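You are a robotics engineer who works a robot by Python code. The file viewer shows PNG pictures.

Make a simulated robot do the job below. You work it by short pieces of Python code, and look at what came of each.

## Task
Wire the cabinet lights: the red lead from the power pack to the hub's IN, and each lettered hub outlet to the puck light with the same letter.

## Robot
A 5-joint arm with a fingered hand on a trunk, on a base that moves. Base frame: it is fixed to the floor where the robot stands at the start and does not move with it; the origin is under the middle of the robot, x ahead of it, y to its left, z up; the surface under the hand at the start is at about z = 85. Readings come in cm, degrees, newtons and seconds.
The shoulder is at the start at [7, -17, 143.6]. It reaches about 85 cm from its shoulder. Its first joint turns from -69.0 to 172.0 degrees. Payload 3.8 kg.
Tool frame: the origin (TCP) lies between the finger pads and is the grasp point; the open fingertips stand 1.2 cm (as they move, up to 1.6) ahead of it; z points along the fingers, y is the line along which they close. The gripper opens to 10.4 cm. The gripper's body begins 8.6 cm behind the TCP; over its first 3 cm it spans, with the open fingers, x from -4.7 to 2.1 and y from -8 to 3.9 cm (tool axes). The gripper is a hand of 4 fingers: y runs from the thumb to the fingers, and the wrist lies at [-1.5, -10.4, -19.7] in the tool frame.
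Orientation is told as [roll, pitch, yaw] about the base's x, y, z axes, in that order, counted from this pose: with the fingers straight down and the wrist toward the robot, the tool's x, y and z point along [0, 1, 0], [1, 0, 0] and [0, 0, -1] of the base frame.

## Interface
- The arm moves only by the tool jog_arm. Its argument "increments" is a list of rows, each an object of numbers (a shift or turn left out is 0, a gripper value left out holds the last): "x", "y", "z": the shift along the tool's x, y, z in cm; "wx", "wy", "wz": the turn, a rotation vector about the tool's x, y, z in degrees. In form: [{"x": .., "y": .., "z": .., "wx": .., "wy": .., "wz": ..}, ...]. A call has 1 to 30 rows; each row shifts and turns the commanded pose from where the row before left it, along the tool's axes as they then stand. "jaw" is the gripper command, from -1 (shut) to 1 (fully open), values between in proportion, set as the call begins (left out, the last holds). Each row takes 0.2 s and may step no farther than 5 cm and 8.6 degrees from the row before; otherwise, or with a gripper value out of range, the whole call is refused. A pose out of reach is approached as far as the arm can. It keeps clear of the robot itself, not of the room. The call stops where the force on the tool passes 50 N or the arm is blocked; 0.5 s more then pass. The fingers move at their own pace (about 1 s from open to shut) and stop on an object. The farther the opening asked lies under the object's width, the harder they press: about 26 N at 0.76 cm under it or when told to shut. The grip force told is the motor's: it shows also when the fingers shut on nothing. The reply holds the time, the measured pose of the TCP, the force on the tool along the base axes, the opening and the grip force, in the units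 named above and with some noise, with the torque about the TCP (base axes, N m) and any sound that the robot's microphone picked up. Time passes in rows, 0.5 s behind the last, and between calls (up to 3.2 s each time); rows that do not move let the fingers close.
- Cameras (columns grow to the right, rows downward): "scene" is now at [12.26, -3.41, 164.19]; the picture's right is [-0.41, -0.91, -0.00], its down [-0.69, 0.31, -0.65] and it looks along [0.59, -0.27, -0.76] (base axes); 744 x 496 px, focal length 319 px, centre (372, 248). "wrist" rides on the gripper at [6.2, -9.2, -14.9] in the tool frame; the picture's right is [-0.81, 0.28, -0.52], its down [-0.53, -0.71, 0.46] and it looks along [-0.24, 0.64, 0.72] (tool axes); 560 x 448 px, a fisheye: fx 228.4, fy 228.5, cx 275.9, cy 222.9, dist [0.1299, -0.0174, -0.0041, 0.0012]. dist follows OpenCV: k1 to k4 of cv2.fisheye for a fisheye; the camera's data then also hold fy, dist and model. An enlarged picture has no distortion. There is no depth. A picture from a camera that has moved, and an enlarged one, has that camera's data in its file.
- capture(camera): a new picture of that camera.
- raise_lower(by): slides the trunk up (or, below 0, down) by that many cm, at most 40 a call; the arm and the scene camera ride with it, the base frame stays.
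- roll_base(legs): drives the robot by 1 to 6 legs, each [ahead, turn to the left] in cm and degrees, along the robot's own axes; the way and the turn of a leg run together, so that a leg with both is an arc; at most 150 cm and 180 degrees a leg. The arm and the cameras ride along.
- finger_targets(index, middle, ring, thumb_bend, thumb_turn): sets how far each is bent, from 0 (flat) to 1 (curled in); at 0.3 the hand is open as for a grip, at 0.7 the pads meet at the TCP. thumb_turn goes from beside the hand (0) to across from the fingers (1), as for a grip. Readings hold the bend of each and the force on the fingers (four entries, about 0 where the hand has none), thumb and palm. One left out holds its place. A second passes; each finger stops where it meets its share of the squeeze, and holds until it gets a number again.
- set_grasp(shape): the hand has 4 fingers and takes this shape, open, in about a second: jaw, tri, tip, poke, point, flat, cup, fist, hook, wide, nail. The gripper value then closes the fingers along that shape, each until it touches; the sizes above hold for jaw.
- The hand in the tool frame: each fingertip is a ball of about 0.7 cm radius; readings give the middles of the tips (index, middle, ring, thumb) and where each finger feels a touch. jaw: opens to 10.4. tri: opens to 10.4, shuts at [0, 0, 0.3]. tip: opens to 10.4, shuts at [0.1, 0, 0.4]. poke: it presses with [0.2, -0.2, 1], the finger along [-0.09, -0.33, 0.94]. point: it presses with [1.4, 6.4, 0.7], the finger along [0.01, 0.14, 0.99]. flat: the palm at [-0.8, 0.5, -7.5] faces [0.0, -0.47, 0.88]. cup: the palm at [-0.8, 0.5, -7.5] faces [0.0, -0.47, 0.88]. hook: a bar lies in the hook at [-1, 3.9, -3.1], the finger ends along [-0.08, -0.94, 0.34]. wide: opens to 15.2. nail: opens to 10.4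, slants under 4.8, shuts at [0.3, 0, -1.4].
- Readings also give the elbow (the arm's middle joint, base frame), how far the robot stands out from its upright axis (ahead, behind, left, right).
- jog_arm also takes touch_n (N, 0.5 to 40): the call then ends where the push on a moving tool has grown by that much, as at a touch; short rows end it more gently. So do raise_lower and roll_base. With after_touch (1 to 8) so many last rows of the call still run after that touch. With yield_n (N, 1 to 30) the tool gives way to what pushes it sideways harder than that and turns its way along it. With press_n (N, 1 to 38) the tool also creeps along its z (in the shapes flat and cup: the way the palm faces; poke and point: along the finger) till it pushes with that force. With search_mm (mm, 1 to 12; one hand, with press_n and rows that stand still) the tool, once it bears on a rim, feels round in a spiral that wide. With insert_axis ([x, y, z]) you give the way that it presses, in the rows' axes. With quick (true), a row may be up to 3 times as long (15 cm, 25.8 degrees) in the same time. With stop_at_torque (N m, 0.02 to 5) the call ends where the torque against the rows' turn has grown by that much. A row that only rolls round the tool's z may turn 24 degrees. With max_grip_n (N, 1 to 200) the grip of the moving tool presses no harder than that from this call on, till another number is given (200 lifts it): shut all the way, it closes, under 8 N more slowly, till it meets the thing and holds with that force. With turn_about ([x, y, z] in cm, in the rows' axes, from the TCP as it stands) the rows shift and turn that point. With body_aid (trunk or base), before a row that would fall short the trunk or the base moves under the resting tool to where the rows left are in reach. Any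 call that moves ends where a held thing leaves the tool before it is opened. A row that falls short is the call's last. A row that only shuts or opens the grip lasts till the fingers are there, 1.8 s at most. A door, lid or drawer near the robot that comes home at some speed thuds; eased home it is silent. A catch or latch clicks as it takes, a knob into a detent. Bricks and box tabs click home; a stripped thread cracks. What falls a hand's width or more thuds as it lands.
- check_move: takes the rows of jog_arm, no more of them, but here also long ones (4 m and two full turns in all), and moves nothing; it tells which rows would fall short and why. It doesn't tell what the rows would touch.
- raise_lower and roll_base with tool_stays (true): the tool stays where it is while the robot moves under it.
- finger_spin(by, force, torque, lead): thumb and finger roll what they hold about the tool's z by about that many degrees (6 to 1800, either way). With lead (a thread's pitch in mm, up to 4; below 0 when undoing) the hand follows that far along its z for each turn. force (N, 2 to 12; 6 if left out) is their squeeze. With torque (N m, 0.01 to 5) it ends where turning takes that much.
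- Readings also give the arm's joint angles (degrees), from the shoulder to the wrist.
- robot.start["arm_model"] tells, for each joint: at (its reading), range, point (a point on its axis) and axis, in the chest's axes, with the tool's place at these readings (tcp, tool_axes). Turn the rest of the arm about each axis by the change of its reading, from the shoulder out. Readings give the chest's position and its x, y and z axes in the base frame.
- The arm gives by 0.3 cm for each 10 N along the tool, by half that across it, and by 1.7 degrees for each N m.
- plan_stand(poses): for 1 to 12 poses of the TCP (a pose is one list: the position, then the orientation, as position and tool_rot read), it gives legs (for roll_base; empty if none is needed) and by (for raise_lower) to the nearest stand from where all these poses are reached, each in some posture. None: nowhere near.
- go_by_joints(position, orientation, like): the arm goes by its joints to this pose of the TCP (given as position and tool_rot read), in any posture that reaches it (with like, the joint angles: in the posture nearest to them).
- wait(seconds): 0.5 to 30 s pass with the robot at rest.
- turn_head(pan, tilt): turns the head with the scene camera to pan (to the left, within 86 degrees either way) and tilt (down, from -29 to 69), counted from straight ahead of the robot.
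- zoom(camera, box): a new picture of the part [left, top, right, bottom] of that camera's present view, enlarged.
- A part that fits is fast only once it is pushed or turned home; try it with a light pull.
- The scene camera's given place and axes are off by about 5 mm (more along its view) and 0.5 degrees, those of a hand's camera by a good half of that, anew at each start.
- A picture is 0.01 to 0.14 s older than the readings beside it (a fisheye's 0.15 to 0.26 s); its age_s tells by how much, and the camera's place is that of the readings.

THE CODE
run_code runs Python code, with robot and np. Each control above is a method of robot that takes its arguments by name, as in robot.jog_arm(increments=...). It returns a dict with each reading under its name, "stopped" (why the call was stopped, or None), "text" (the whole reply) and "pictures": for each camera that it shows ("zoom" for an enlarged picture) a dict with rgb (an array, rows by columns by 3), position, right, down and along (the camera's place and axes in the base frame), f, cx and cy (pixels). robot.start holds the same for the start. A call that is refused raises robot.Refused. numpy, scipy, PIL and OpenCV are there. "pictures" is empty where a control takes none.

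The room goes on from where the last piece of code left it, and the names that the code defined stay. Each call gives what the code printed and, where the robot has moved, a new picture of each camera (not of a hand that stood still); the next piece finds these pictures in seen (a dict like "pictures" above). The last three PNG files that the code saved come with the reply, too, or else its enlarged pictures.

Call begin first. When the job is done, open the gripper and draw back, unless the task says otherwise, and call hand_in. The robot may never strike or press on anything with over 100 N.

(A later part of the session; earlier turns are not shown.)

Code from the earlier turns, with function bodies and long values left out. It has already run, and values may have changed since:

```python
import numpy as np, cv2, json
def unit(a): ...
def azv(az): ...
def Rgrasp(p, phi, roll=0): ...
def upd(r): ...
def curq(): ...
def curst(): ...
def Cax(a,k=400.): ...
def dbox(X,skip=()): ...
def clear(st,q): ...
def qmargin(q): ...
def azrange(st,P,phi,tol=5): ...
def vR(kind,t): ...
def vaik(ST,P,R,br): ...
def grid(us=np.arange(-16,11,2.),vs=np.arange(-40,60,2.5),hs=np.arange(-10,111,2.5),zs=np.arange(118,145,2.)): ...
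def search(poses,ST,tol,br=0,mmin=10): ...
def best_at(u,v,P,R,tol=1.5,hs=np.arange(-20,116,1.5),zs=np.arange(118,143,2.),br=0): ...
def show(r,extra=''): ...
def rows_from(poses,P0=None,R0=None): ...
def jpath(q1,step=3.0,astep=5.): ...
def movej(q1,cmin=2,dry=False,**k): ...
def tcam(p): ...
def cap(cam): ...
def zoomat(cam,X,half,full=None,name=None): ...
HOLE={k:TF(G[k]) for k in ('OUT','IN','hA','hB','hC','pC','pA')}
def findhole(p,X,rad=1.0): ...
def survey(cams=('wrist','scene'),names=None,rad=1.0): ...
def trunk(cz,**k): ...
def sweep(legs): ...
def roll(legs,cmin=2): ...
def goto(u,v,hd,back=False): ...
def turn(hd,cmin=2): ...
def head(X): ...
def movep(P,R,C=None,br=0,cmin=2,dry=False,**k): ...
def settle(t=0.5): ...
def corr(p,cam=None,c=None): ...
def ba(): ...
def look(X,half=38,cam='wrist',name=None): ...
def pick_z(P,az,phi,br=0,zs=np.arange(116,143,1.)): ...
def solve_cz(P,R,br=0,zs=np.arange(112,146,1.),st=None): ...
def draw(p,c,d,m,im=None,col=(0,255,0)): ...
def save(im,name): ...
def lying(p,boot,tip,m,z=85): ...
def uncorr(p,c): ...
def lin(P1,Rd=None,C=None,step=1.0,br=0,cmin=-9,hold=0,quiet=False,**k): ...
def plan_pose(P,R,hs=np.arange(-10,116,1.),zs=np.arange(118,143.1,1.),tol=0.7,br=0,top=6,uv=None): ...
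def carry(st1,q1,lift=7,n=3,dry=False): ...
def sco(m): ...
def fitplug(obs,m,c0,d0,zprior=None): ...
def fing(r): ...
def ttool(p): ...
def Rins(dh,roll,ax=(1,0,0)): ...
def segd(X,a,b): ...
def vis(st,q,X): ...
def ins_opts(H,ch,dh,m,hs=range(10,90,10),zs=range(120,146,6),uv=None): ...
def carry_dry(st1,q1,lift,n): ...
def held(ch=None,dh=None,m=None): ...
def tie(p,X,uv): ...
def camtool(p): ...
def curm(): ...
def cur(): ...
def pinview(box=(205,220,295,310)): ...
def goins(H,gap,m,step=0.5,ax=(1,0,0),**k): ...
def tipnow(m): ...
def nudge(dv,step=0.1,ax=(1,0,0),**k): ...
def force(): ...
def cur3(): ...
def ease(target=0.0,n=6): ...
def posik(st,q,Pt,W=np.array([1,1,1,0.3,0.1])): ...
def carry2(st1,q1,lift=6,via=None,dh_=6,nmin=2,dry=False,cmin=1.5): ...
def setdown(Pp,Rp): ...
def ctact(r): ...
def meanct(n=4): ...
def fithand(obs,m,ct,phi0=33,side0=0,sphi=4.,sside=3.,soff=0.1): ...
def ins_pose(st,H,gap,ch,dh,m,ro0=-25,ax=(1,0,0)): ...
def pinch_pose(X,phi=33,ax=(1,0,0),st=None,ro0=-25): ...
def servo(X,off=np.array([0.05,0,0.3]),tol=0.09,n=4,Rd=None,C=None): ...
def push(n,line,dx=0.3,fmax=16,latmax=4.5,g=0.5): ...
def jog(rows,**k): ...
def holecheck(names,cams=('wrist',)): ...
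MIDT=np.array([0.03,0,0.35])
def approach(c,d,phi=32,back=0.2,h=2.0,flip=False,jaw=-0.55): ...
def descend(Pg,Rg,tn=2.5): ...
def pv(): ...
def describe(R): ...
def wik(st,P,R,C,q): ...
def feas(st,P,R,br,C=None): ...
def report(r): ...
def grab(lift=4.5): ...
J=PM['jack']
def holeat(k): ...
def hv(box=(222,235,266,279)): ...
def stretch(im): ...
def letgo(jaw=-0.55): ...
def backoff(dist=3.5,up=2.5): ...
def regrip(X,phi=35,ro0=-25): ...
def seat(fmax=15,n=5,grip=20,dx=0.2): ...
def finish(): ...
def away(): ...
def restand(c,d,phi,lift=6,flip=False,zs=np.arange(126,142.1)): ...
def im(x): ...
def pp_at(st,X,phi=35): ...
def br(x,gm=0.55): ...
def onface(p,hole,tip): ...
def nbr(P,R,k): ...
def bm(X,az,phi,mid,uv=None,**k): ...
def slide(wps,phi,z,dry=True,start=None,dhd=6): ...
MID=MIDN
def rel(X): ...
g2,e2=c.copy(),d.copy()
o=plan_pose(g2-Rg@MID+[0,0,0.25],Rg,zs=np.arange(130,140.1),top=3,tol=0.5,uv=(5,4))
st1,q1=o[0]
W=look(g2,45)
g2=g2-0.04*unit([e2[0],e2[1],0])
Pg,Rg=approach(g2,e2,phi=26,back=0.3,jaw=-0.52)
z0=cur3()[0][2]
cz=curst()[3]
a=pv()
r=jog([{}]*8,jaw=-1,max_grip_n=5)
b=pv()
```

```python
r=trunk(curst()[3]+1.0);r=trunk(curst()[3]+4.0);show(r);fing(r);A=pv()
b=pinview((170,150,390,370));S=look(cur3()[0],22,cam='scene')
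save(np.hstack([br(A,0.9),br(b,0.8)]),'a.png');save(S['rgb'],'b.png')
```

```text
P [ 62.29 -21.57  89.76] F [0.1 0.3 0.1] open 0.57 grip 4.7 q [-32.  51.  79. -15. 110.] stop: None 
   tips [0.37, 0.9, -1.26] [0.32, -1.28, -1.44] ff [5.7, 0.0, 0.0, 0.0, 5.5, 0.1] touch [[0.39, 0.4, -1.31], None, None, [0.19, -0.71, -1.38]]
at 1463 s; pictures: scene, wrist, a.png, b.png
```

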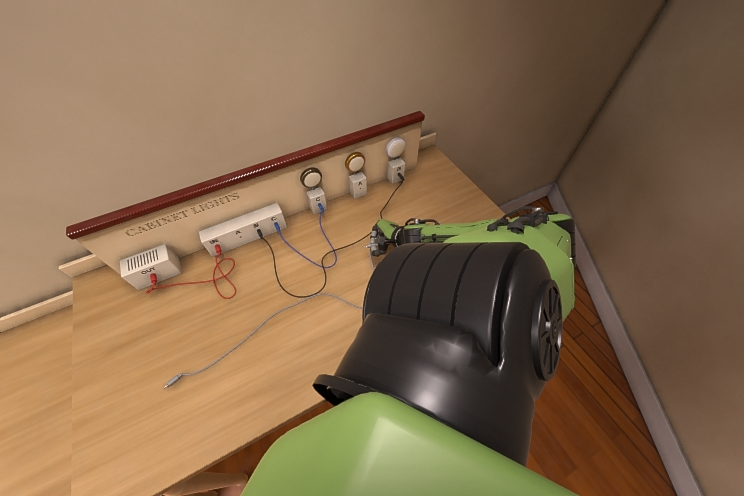

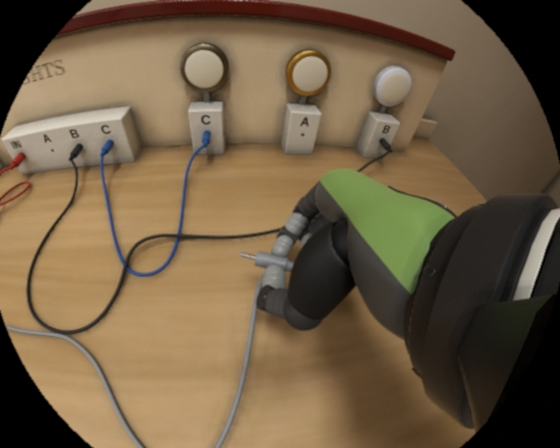

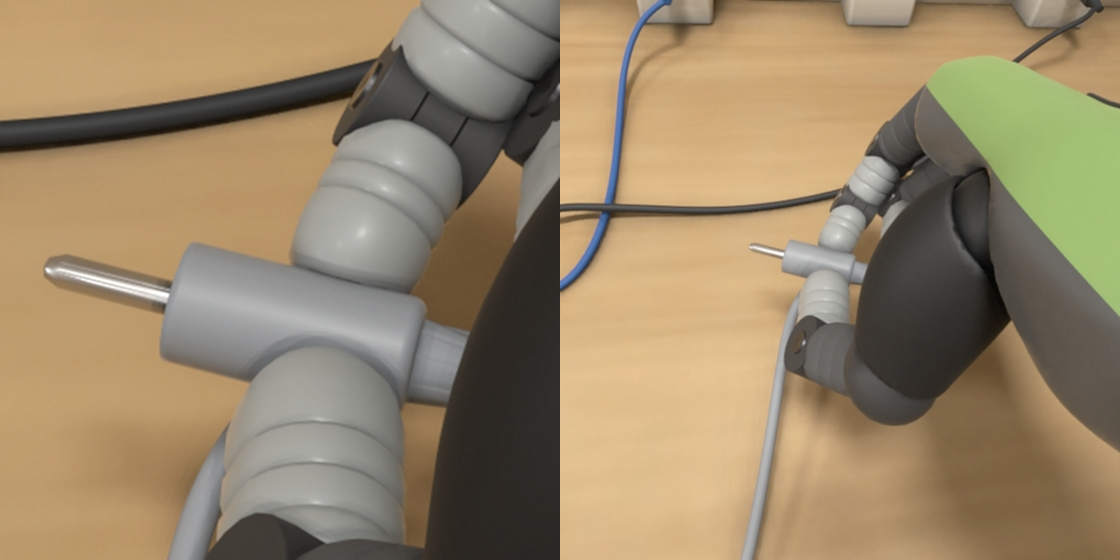

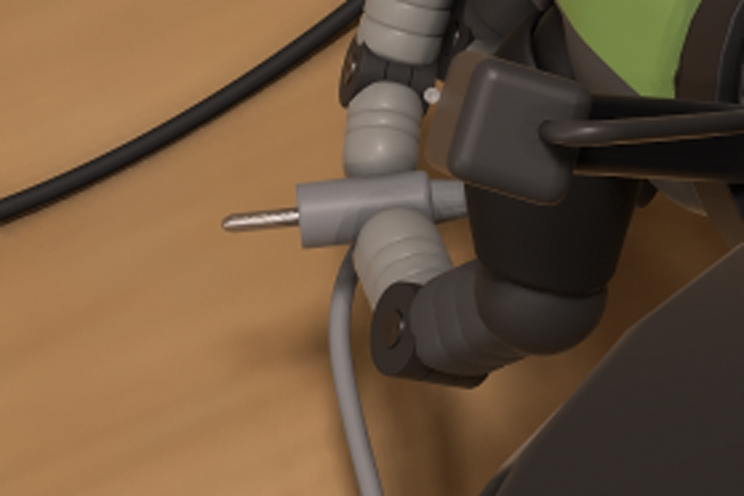

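```python
ch,dh=fithand([(A,dict(tip=(45,269),front=(177,301),back=(412,353))),(S,dict(tip=(222,224),front=(300,215),back=(428,198)))],J,np.array([0.29,-0.15,-1.25]),phi0=30,side0=-2,sphi=4,sside=4)
held(ch,dh,J)
save(np.hstack([draw(ttool(A),ch,dh,J,im=br(A,0.9),col=(255,0,0))]),'a.png')
for hd in (20,24,28,32):
  for cz in (118,122,126):
    s=curst();s[2]=hd;s[3]=cz
    try:
        P,R,q,ro=ins_pose(s,HOLE['pA'],-0.9,ch,dh,J);r0=ins_pose(s,HOLE['pA'],0.35,ch,dh,J)[3];s2=s.copy();s2[3]+=2.5
        print(hd,cz,round(r0,1),round(ro,1),q.round(0),round(qmargin(q)),np.round(clear(s,q),1),pp_at(s2,HOLE['pA']-np.array([1.6,0,0])))
    except Exception as e: print(hd,cz,'none')
```

```text
in hand c [ 0.7  -0.06 -1.06] phi 30.5 side -2.0 chi 0.59 pinch s -0.44 out -0.04
20 118 -12.8 -14.6 [ 48.  37.  51. -79. 102.] 36 [10.  -0.3] [(-12.4, array([ 42.,  37.,  57., -74., 106.]), 41)]
20 122 -13.6 -15.4 [ 47.  35.  45. -72. 104.] 43 [10.3 -0.3] [(-13.6, array([ 41.,  36.,  51., -68., 107.]), 47)]
20 126 -14.9 -16.9 [ 48.  34.  36. -64. 104.] 34 [10.4 -0.3] [(-15.2, array([ 42.,  35.,  42., -60., 108.]), 40)]
24 118 -8.1 -10.0 [ 43.  41.  55. -80. 105.] 35 [ 9.3 -0.3] [(-8.0, array([ 36.,  42.,  60., -75., 109.]), 40)]
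24 122 -9.2 -11.0 [ 41.  40.  50. -74. 106.] 41 [10.1 -0.3] [(-9.5, array([ 35.,  41.,  55., -69., 111.]), 46)]
24 126 -10.8 -12.6 [ 42.  39.  42. -66. 107.] 40 [10.2 -0.3] [(-11.4, array([ 36.,  39.,  47., -62., 112.]), 45)]
28 118 -3.0 -5.0 [ 36.  46.  59. -81. 108.] 34 [ 8.9 -0.3] [(-3.3, array([ 30.,  47.,  63., -76., 112.]), 39)]
28 122 -4.5 -6.3 [ 35.  45.  54. -75. 110.] 40 [ 9.9 -0.3] [(-5.2, array([ 30.,  45.,  58., -70., 114.]), 45)]
28 126 -6.4 -8.3 [ 36.  43.  46. -68. 111.] 44 [10.  -0.3] [(-7.5, array([ 30.,  43.,  50., -63., 115.]), 48)]
32 118 2.6 0.5 [ 30.  51.  61. -81. 111.] 34 [ 9.  -0.3] [(1.9, array([ 24.,  52.,  66., -77., 117.]), 38)]
32 122 0.6 -1.3 [ 29.  49.  56. -76. 113.] 39 [ 9.8 -0.3] [(-0.5, array([ 23.,  50.,  60., -71., 119.]), 44)]
32 126 -1.8 -3.7 [ 30.  47.  49. -69. 115.] 46 [ 9.8 -0.3] [(-3.3, array([ 24.,  47.,  53., -64., 120.]), 51)]
at 1463 s; pictures: a.png
```

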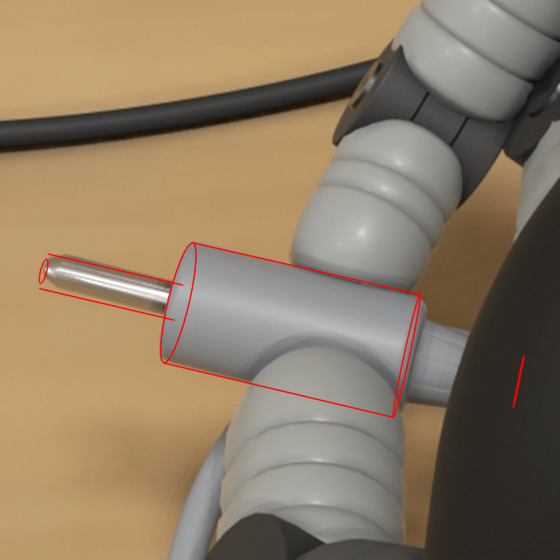

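```python
st1=curst();st1[2]=26;st1[3]=123
P,R,q1,ro=ins_pose(st1,HOLE['pA'],4,ch,dh,J);print(P,ro,q1.round(0))
via=[[66,-24,92],[73,-28,92]]
carry2(st1,q1,2.5,via=via,dry=True,nmin=4)
r=carry2(st1,q1,2.5,via=via,nmin=4);fing(r)
r=trunk(st1[3],touch_n=3);show(r);settle()
head(HOLE['pA'])
H=holeat('pA');A=pv()
save(np.hstack([br(A,0.8),draw(ttool(A),ch,dh,J,im=br(A,0.8),col=(255,0,0))]),'a.png');print(tipnow(J))
```

```text
[ 79.19 -30.01  87.68] -2.835770839690728 [ 24.  45.  70. -82. 115.]
1 [ 33. 140.] [ 61. -24.  90.] [ 67. -23.  92.] [-33.  62.  90. -32. 111.] [16.6  5.5]
2 [ 31. 135.] [ 65. -25.  92.] [ 71. -25.  92.] [-21.  59.  93. -51. 112.] [17.1  7.4]
3 [ 28. 130.] [ 70. -28.  92.] [ 75. -27.  92.] [ -0.  51.  87. -69. 113.] [16.2  7.4]
4 [ 26. 126.] [ 74. -30.  92.] [ 79. -30.  90.] [ 24.  45.  70. -82. 115.] [12.6  3.9]
worst [12.63  3.89]
worst [12.63  3.89]
None P [ 79.27 -30.22  90.1 ] F [-0.3 -0.3 -0.6] open 0.54 grip 5.3 q [ 24.  45.  70. -82. 115.] stop: None 
[  4.78   4.08  25.93 125.5 ]
   tips [0.37, 0.9, -1.26] [0.32, -1.28, -1.44] ff [5.7, 0.0, 0.0, 0.0, 5.4, 0.0] touch [[0.45, 0.44, -1.25], None, None, [0.24, -0.69, -1.43]]
 P [ 79.26 -30.21  87.67] F [-0.7  0.6 -0.6] open 0.54 grip 5.8 q [ 23.  45.  70. -82. 115.] stop: None 
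hole [ 86.03 -30.16  88.95] (np.float64(0.23252017798383298), np.float64(0.1029885370143787))
[ 81.82 -30.26  88.84]
at 1481 s; pictures: scene, wrist, a.png
```

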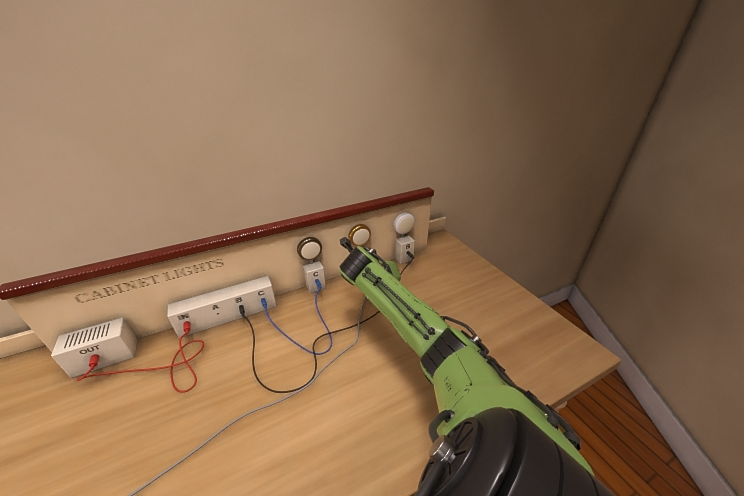

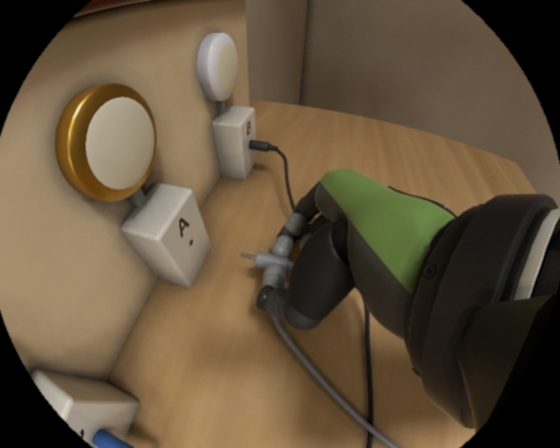

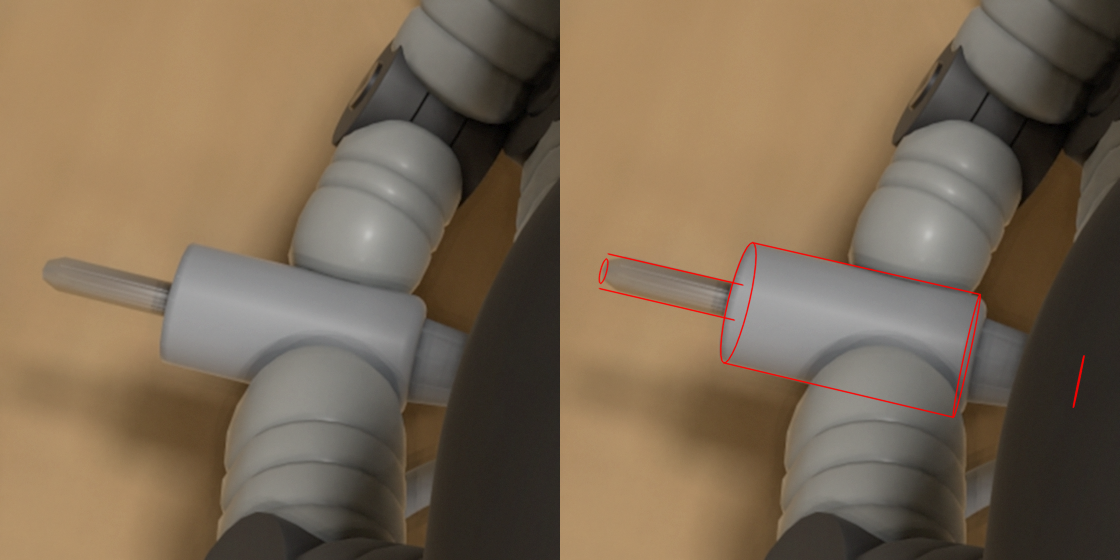

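```python
held()
r=goins(H,1.5,J,step=0.5,touch_n=3,hold=1)
a=hv()
r=goins(H,0.4,J,step=0.3,touch_n=2.5,hold=2)
b=hv()
crop=b['rgb'][170:310,130:270];crop=cv2.resize(stretch(crop),(560,560),interpolation=cv2.INTER_CUBIC)
save(np.hstack([br(a,0.7),br(b,0.7),crop]),'a.png')
```

```text
dev 0.4 cl [10.4  3.2] P [ 82.04 -30.11  87.69] F [-0.6  0.1 -0.5] open 0.54 grip 5.5 q [ 32.  43.  59. -77. 110.] stop: None 
   tip [ 84.67 -30.33  88.92] dir [1.0, 0.0, -0.007] roll -6.2
dev 0.4 cl [11.2  3.1] P [ 82.94 -29.88  87.82] F [ 0.1  0.3 -0.2] open 0.54 grip 5.1 q [ 34.  42.  56. -75. 110.] stop: None 
   tip [ 85.46 -29.98  88.99] dir [1.0, -0.002, 0.005] roll -7.7
at 1484 s; pictures: scene, wrist, a.png
```

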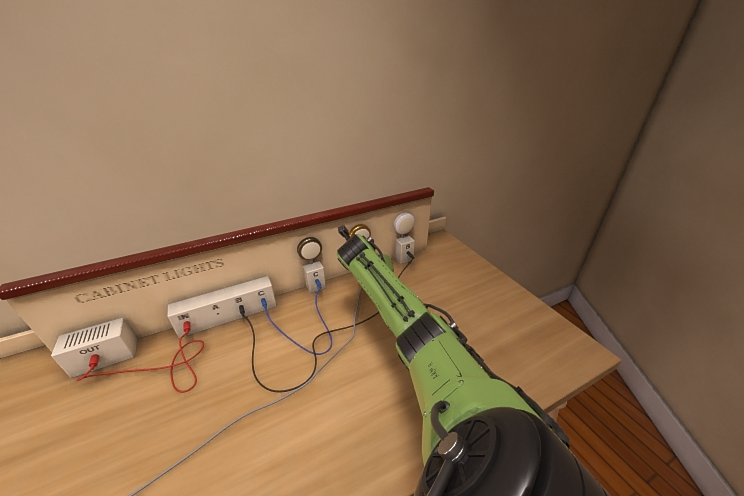

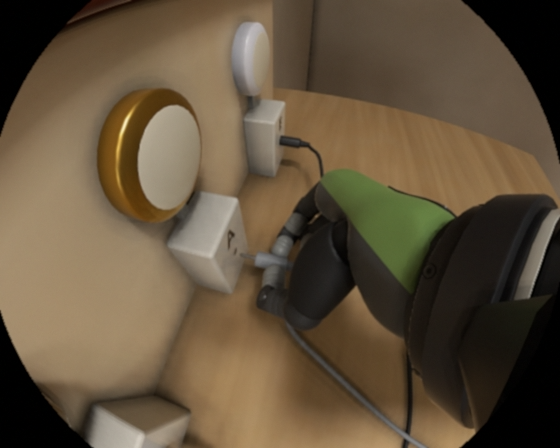

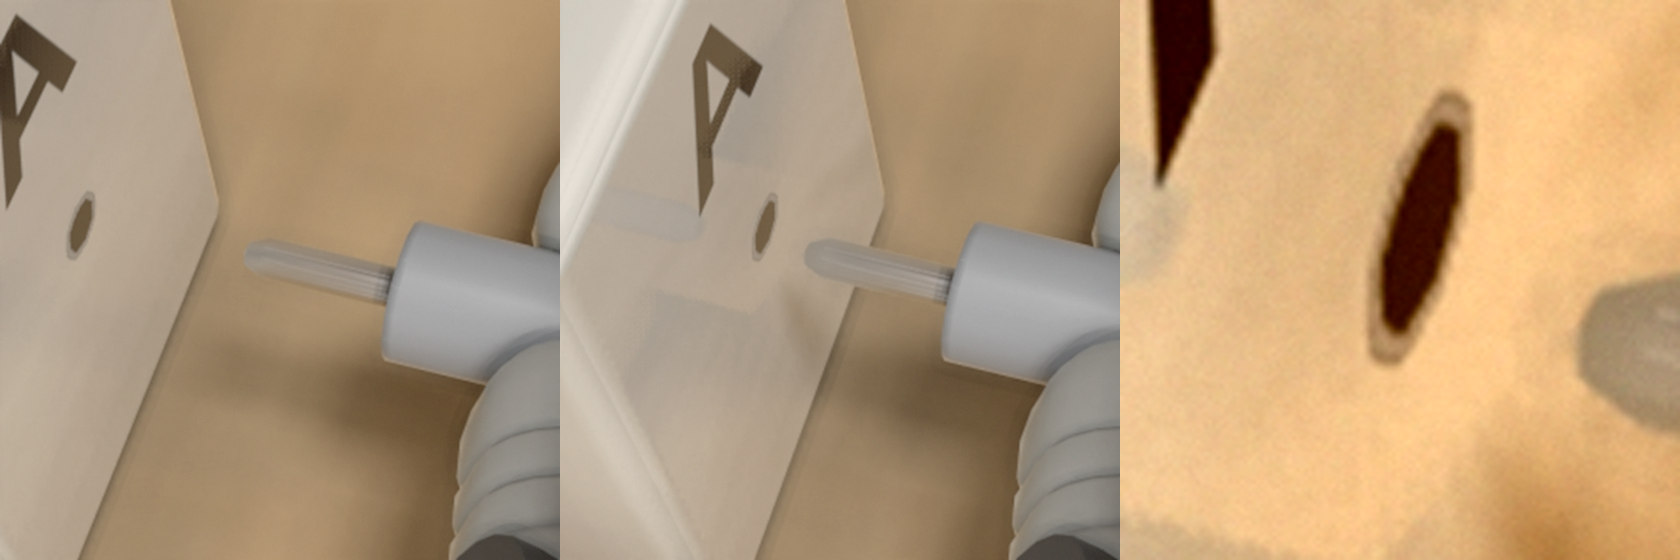

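```python
Hh,e=onface(b,(205,227),(196,240));print(Hh,e)
r=nudge([0.15,-e[1]*0.9,-e[2]*0.8],step=0.08,hold=2);b=hv()
crop=b['rgb'][170:310,130:270];crop=cv2.resize(stretch(crop),(560,560),interpolation=cv2.INTER_CUBIC)
save(np.hstack([br(b,0.7),crop]),'a.png');print(tipnow(J))
```

```text
[ 85.89 -30.14  88.95] [0.   0.18 0.11]
dev 0.3 cl [11.1  3. ] P [ 83.12 -29.96  87.65] F [-0.1  0.2 -0.2] open 0.54 grip 4.6 q [ 35.  42.  55. -75. 110.] stop: None 
   moved [ 0.25 -0.11 -0.08]
[ 85.71 -30.09  88.91]
at 1486 s; pictures: scene, wrist, a.png
```

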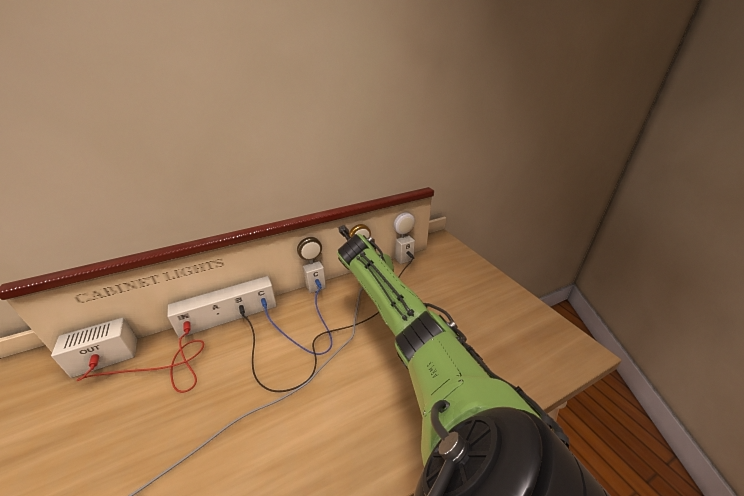

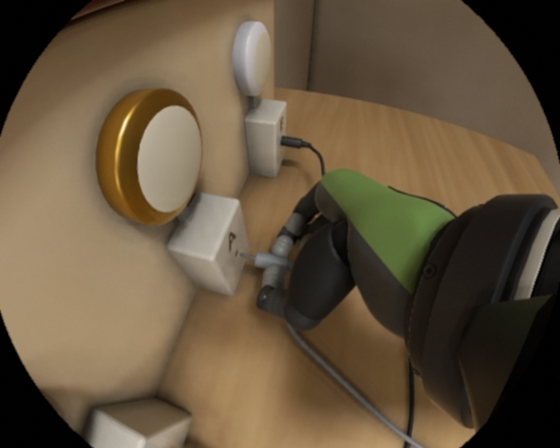

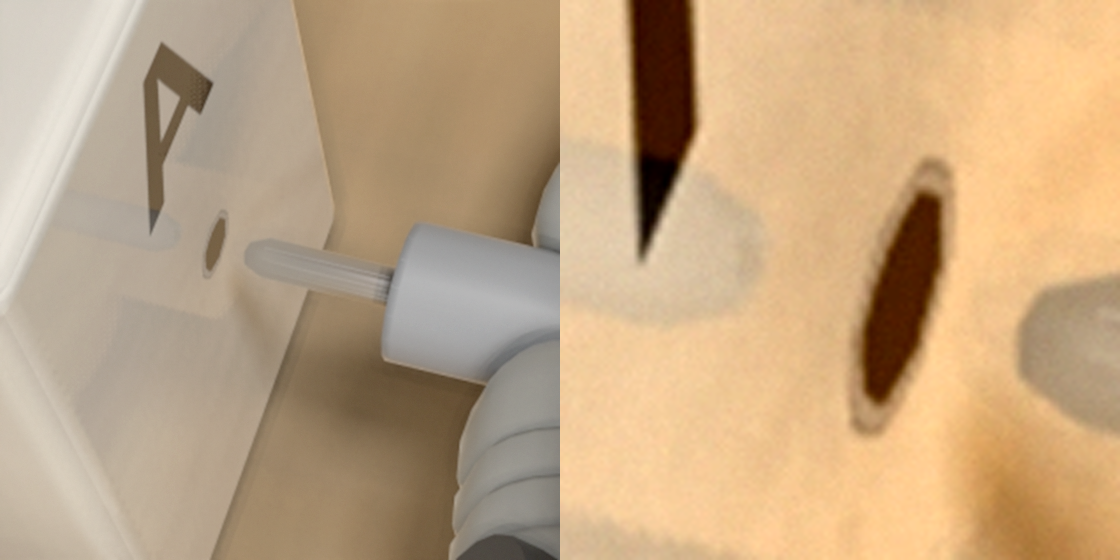

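```python
r=nudge([0.85,-0.01,-0.03],step=0.06,touch_n=2.2,hold=2)
a=hv();print(tipnow(J),force())
save(br(a,0.7),'a.png')
```

```text
dev 1.0 cl [10.3  2.1] P [ 83.87 -30.11  87.82] F [-0.9  0.6  0. ] open 0.54 grip 5.5 q [ 38.  42.  51. -73. 109.] stop: stopped in row 16: the force on the tool changed by as much as was asked; the commanded pose now lies on the row's line, as far along as the tool got 
   moved [ 0.66 -0.1   0.06]
[ 86.38 -30.21  88.96] [-0.9   0.61  0.  ]
at 1490 s; pictures: scene, wrist, a.png
```

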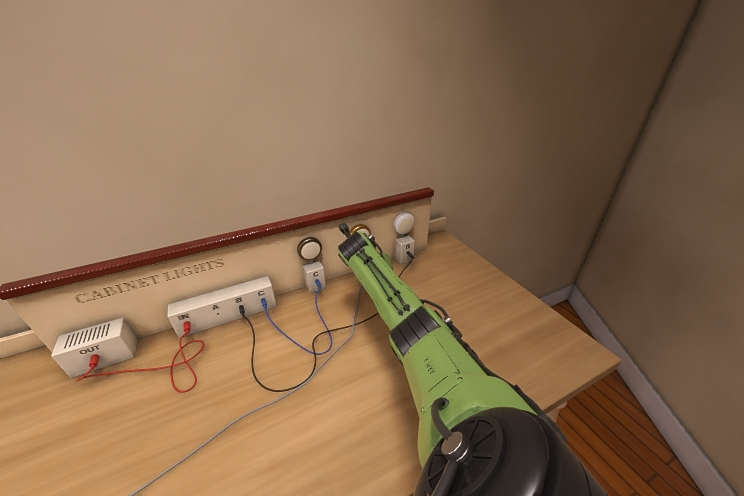

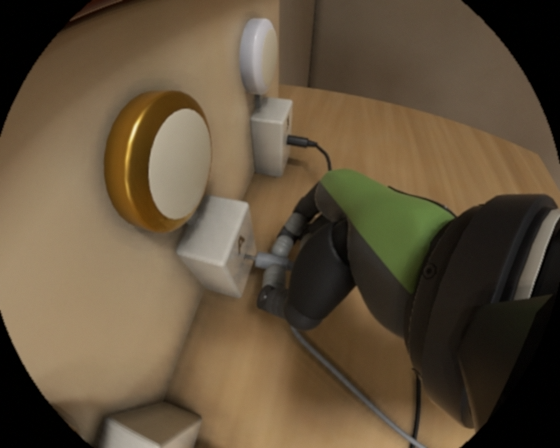

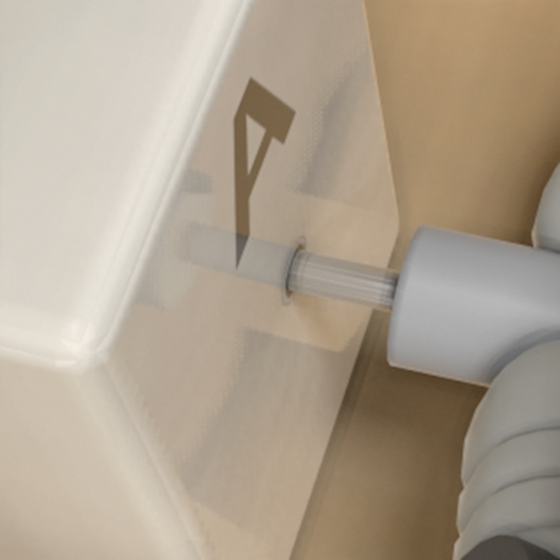

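```python
r=jog([{}]*4,jaw=-1,max_grip_n=12);show(r)
line=cur3()[0][1:]+[0.03,0]
r,ok=push(3,line,dx=0.2,fmax=6,latmax=3)
a=hv();b=pv();print(tipnow(J),np.round(clear(curst(),curq()),1))
save(np.hstack([br(a,0.7),br(b,0.7)]),'a.png')
```

```text
P [ 83.89 -30.14  87.82] F [-1.2  0.  -0.5] open 0.39 grip 12.9 q [ 38.  42.  51. -73. 109.] stop: None 
0 P [ 83.97 -30.15  87.66] F [-3.3  0.1 -0. ] Fout -0.1 out 0.06 grip 12.1 open 0.39 [] None
1 P [ 84.13 -30.1   87.7 ] F [-3.4  0.1 -0. ] Fout -0.1 out 0.08 grip 12.0 open 0.43 [] None
2 P [ 84.32 -30.03  87.77] F [-5.5  0.1 -0.2] Fout -0.2 out 0.02 grip 11.9 open 0.44 [] None
[ 87.   -30.24  89.05] [9.9 1.7]
at 1494 s; pictures: scene, wrist, a.png
```

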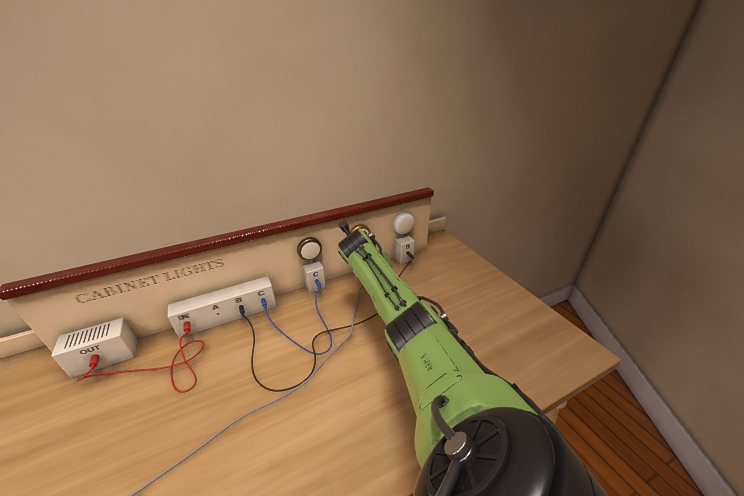

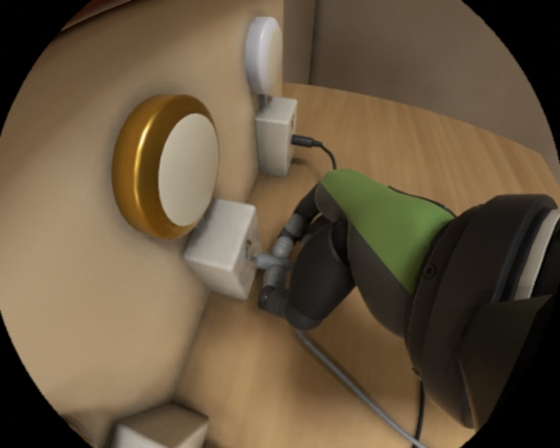

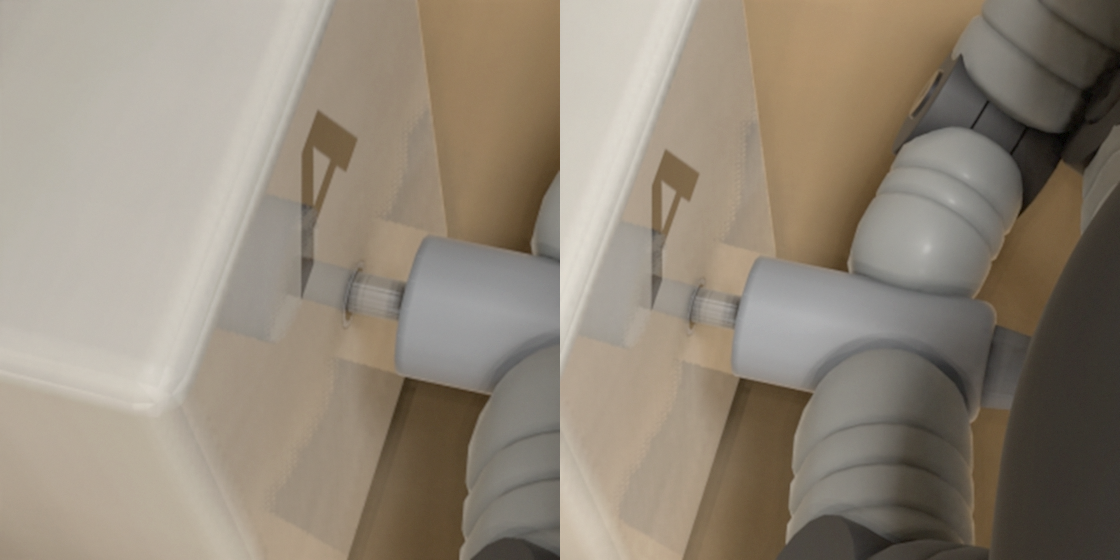

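```python
r=letgo();b=hv()
r=backoff()
P,R=cur();r=lin(P+[-0.8,0,0.3],Rgrasp([1,0,0],33,-7),C=Cax([1,0,0],30),step=0.6,touch_n=4)
r=robot.set_grasp(shape='tip');upd(r);MID=MIDT;show(r)
r=jog([{}]*5,jaw=-0.5);show(r);settle()
c=np.array([85.95-0.57-1.15,-30.13,88.95]);d=np.array([1.,0,0])
W=look(c,45)
save(np.hstack([br(b,0.7),draw(W,c,d,J,im=br(W,0.7))]),'a.png')
```

```text
[-1.1  0.4  0.1]
 P [ 84.2  -29.88  87.71] F [ 0.  -0.3 -0. ] open 2.39 grip 0.2 q [ 39.  42.  49. -72. 108.] stop: None 
dev 3.8 cl [10.4  2.3] P [ 82.55 -30.44  90.69] F [-0.3 -0.   0. ] open 2.39 grip 0.0 q [ 34.  44.  61. -80. 109.] stop: None 
dev 4.0 cl [13.2  5.5] P [ 81.67 -30.38  93.6 ] F [-0.   0.1  0.3] open 2.39 grip 0.0 q [ 28.  46.  68. -80. 111.] stop: None 
 P [ 81.69 -30.36  93.59] F [-0.1 -0.3  1.1] open 9.77 grip 0.1 q [ 28.  46.  68. -80. 111.] stop: None 
 P [ 81.68 -30.37  93.59] F [-0.  0. -0.] open 2.62 grip 0.2 q [ 28.  46.  68. -80. 111.] stop: None
at 1505 s; pictures: scene, wrist, a.png
```

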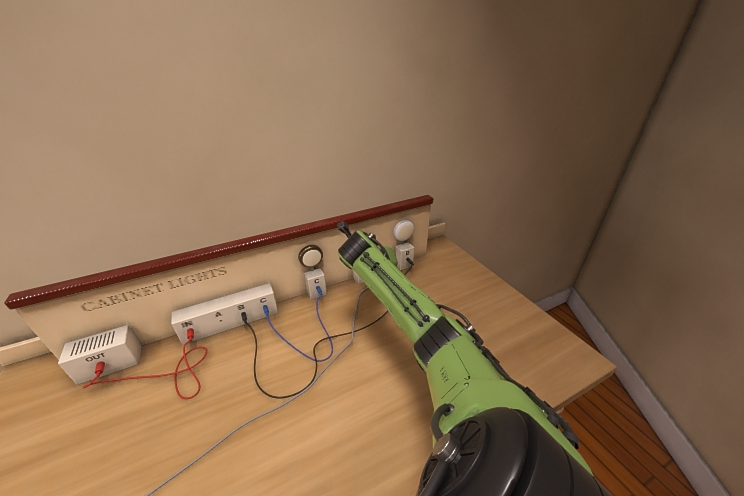

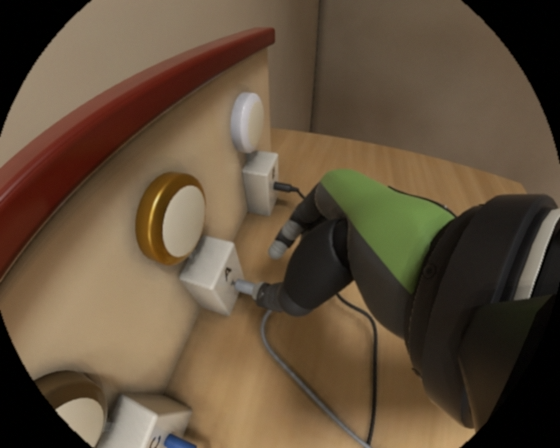

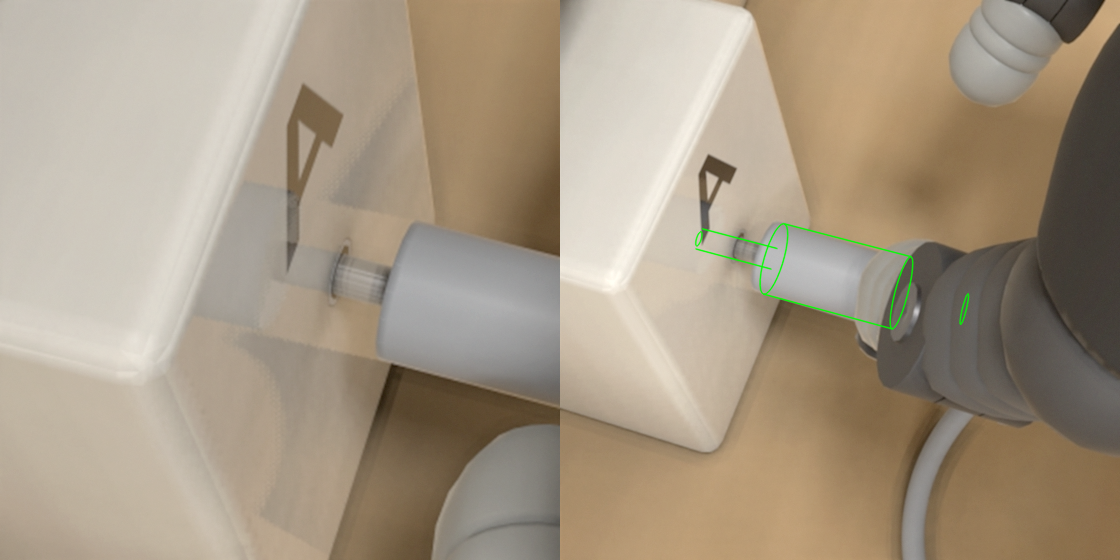

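```python
X=np.array([c[0]+0.12-0.5,-30.13,88.96])
regrip(X,ro0=-8)
a=pinview((228,232,292,296));save(br(a,0.7),'a.png');print(force())
```

```text
roll -7.5 [ 32.  43.  56. -69. 113.] [12.1  3.3]
dev 2.2 cl [13.2  4.3] P [ 83.09 -30.31  91.12] F [-0.5  0.2  0.3] open 2.62 grip 0.0 q [ 30.  44.  62. -73. 113.] stop: None 
dev 0.3 cl [12.1  3.3] P [ 83.59 -29.94  89.15] F [ 0.  -0.1 -0.4] open 2.62 grip 0.1 q [ 32.  42.  56. -69. 113.] stop: None 
  err [ 0.01 -0.14 -0.01]
  err [-0.02 -0.04 -0.14]
  err [-0.05  0.14  0.05]
  err [0.05 0.01 0.  ]
[ 0.08 -0.19  1.1 ]
at 1511 s; pictures: scene, wrist, a.png
```

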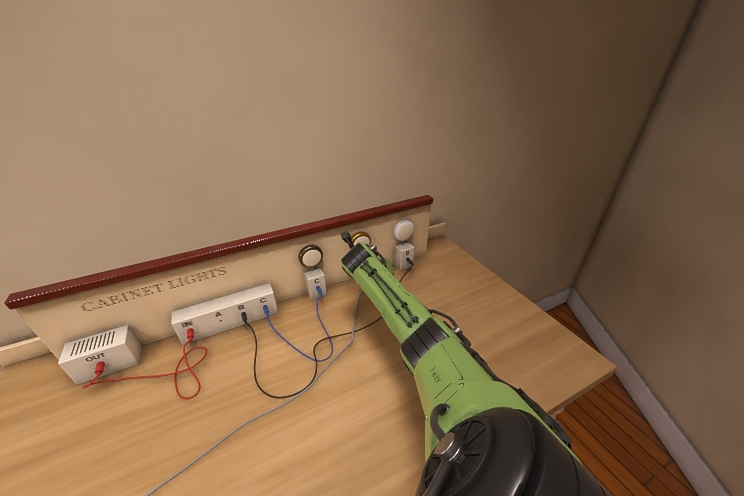

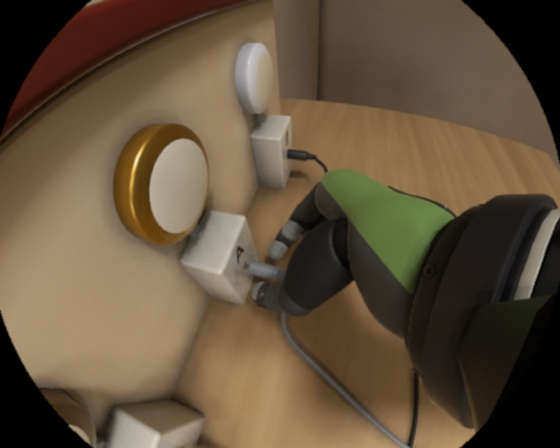

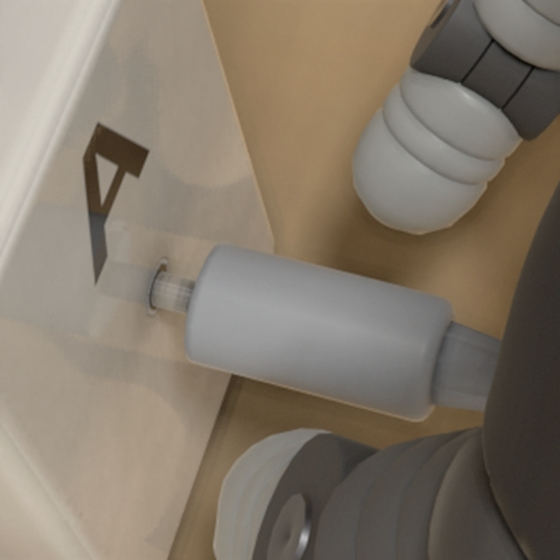

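```python
r,line=seat(fmax=17.5,n=4)
```

```text
P [ 83.62 -30.24  89.12] F [ 0.2 -0.3 -0. ] open 0.5 grip 20.1 q [ 32.  42.  56. -69. 113.] stop: None 
   tips [0.05, 0.93, 0.4] [0.07, -1.22, 0.29] ff [19.5, 0.0, 0.0, 0.1, 19.6, 0.0] touch [[0.11, 0.49, 0.34], None, None, [-0.07, -0.66, 0.33]]
0 P [ 83.73 -30.18  89.1 ] F [-3.2 -0.2  0.3] Fout 0.3 out -0.06 grip 19.9 open 0.5 [] None
1 P [ 83.77 -30.21  89.06] F [-6.2 -0.5  0.2] Fout 0.3 out 0.03 grip 19.8 open 0.49 [] None
0 P [ 83.95 -30.17  89.24] F [-9.3 -0.2 -0.1] Fout -0.1 out -0.05 grip 19.6 open 0.49 [] None
1 P [ 84.06 -30.24  89.2 ] F [-11.5   0.    0.2] Fout 0.2 out 0.03 grip 19.8 open 0.49 [] None
0 P [ 84.29 -30.09  89.27] F [-9.5 -0.7  0.5] Fout 0.6 out -0.01 grip 20.4 open 0.49 [] None
1 P [ 84.36 -30.16  89.15] F [-12.7   1.5   0.8] Fout 0.6 out -0.01 grip 20.3 open 0.49 [] None
0 P [ 84.41 -30.15  89.19] F [-17.6   0.8   1.1] Fout 1.0 out 0.02 grip 19.7 open 0.45 [] None
at 1520 s; pictures: scene, wrist, a.png
```

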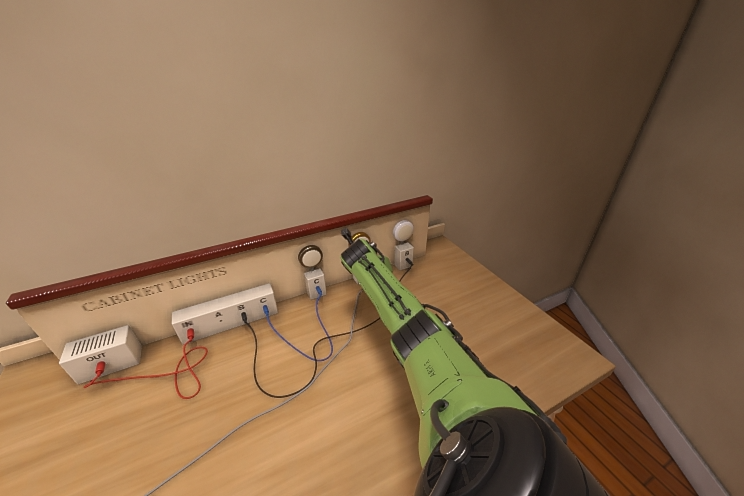

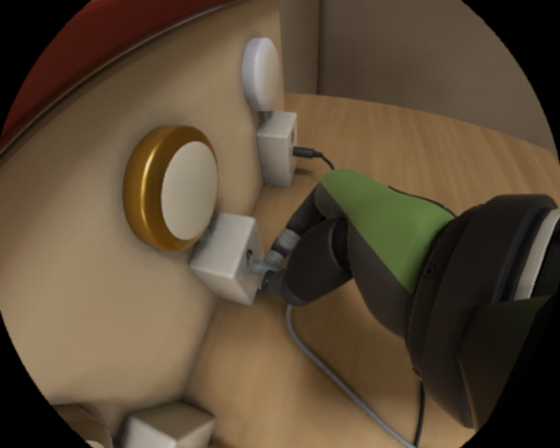

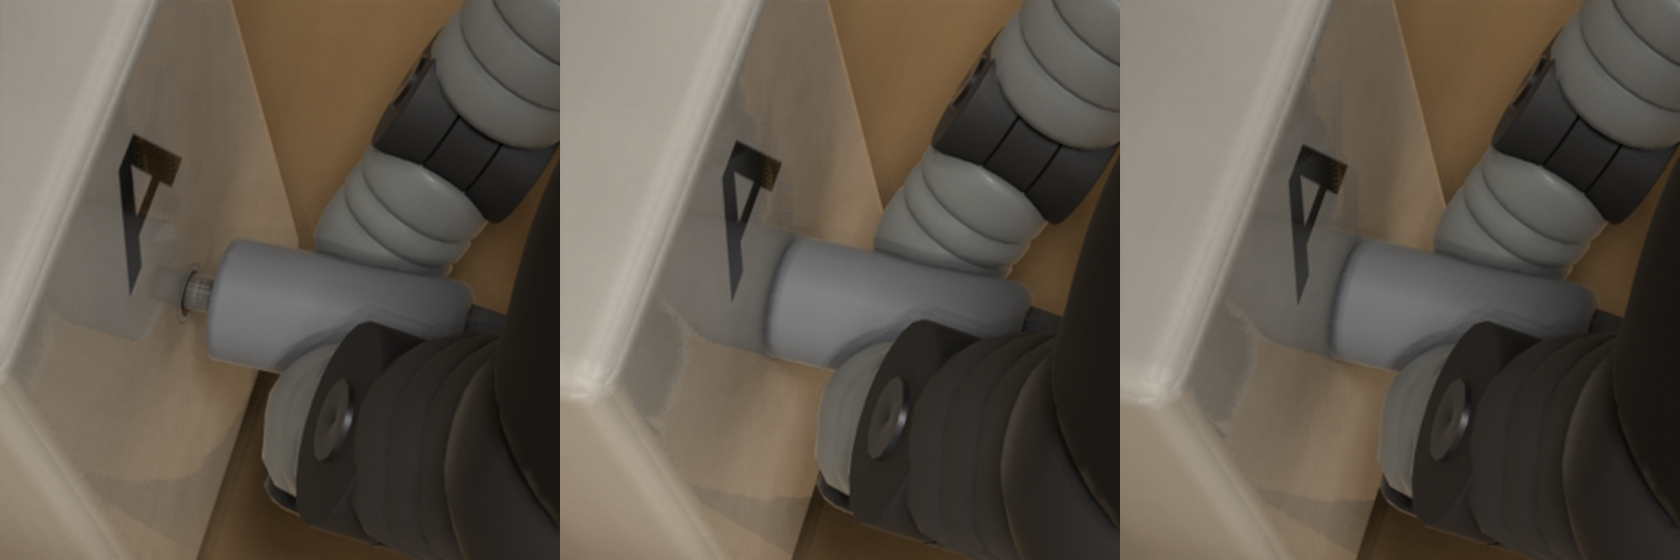

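```python
a=finish();b=pinview((215,225,295,305))
away();trunk(142);settle();head([60,15,85])
Z1=look([56,28,85.6],34,cam='scene')
save(np.hstack([br(a,0.7),br(b,0.7)]),'a.png');save(Z1['rgb'],'b.png')
```

```text
ease -0.5 [-9.5  0.2 -1. ] None
ease -0.5 [-0.8 -0.2  0. ] None
ease -0.14 [2.2 0.6 0.1] None
pull [2.2 0.6 0.1]
ease 0.13 [0.7 0.5 0. ] None
ease 0.07 [ 0.2  0.1 -0.4] None
 P [ 84.2  -30.19  89.25] F [ 0.  -0.3 -0.3] open 2.47 grip 0.0 q [ 33.  42.  54. -68. 113.] stop: None 
dev 3.4 cl [12.1  3.4] P [ 82.44 -30.34  91.8 ] F [-0.1 -0.5 -0.5] open 2.47 grip 0.0 q [ 29.  45.  64. -75. 114.] stop: None 
dev 7.6 cl [15.3  6.7] P [ 76.48 -30.43  97.74] F [-0.1  0.2 -0.1] open 2.47 grip 0.0 q [ 15.  50.  86. -89. 120.] stop: None
at 1542 s; pictures: scene, wrist, a.png, b.png
```

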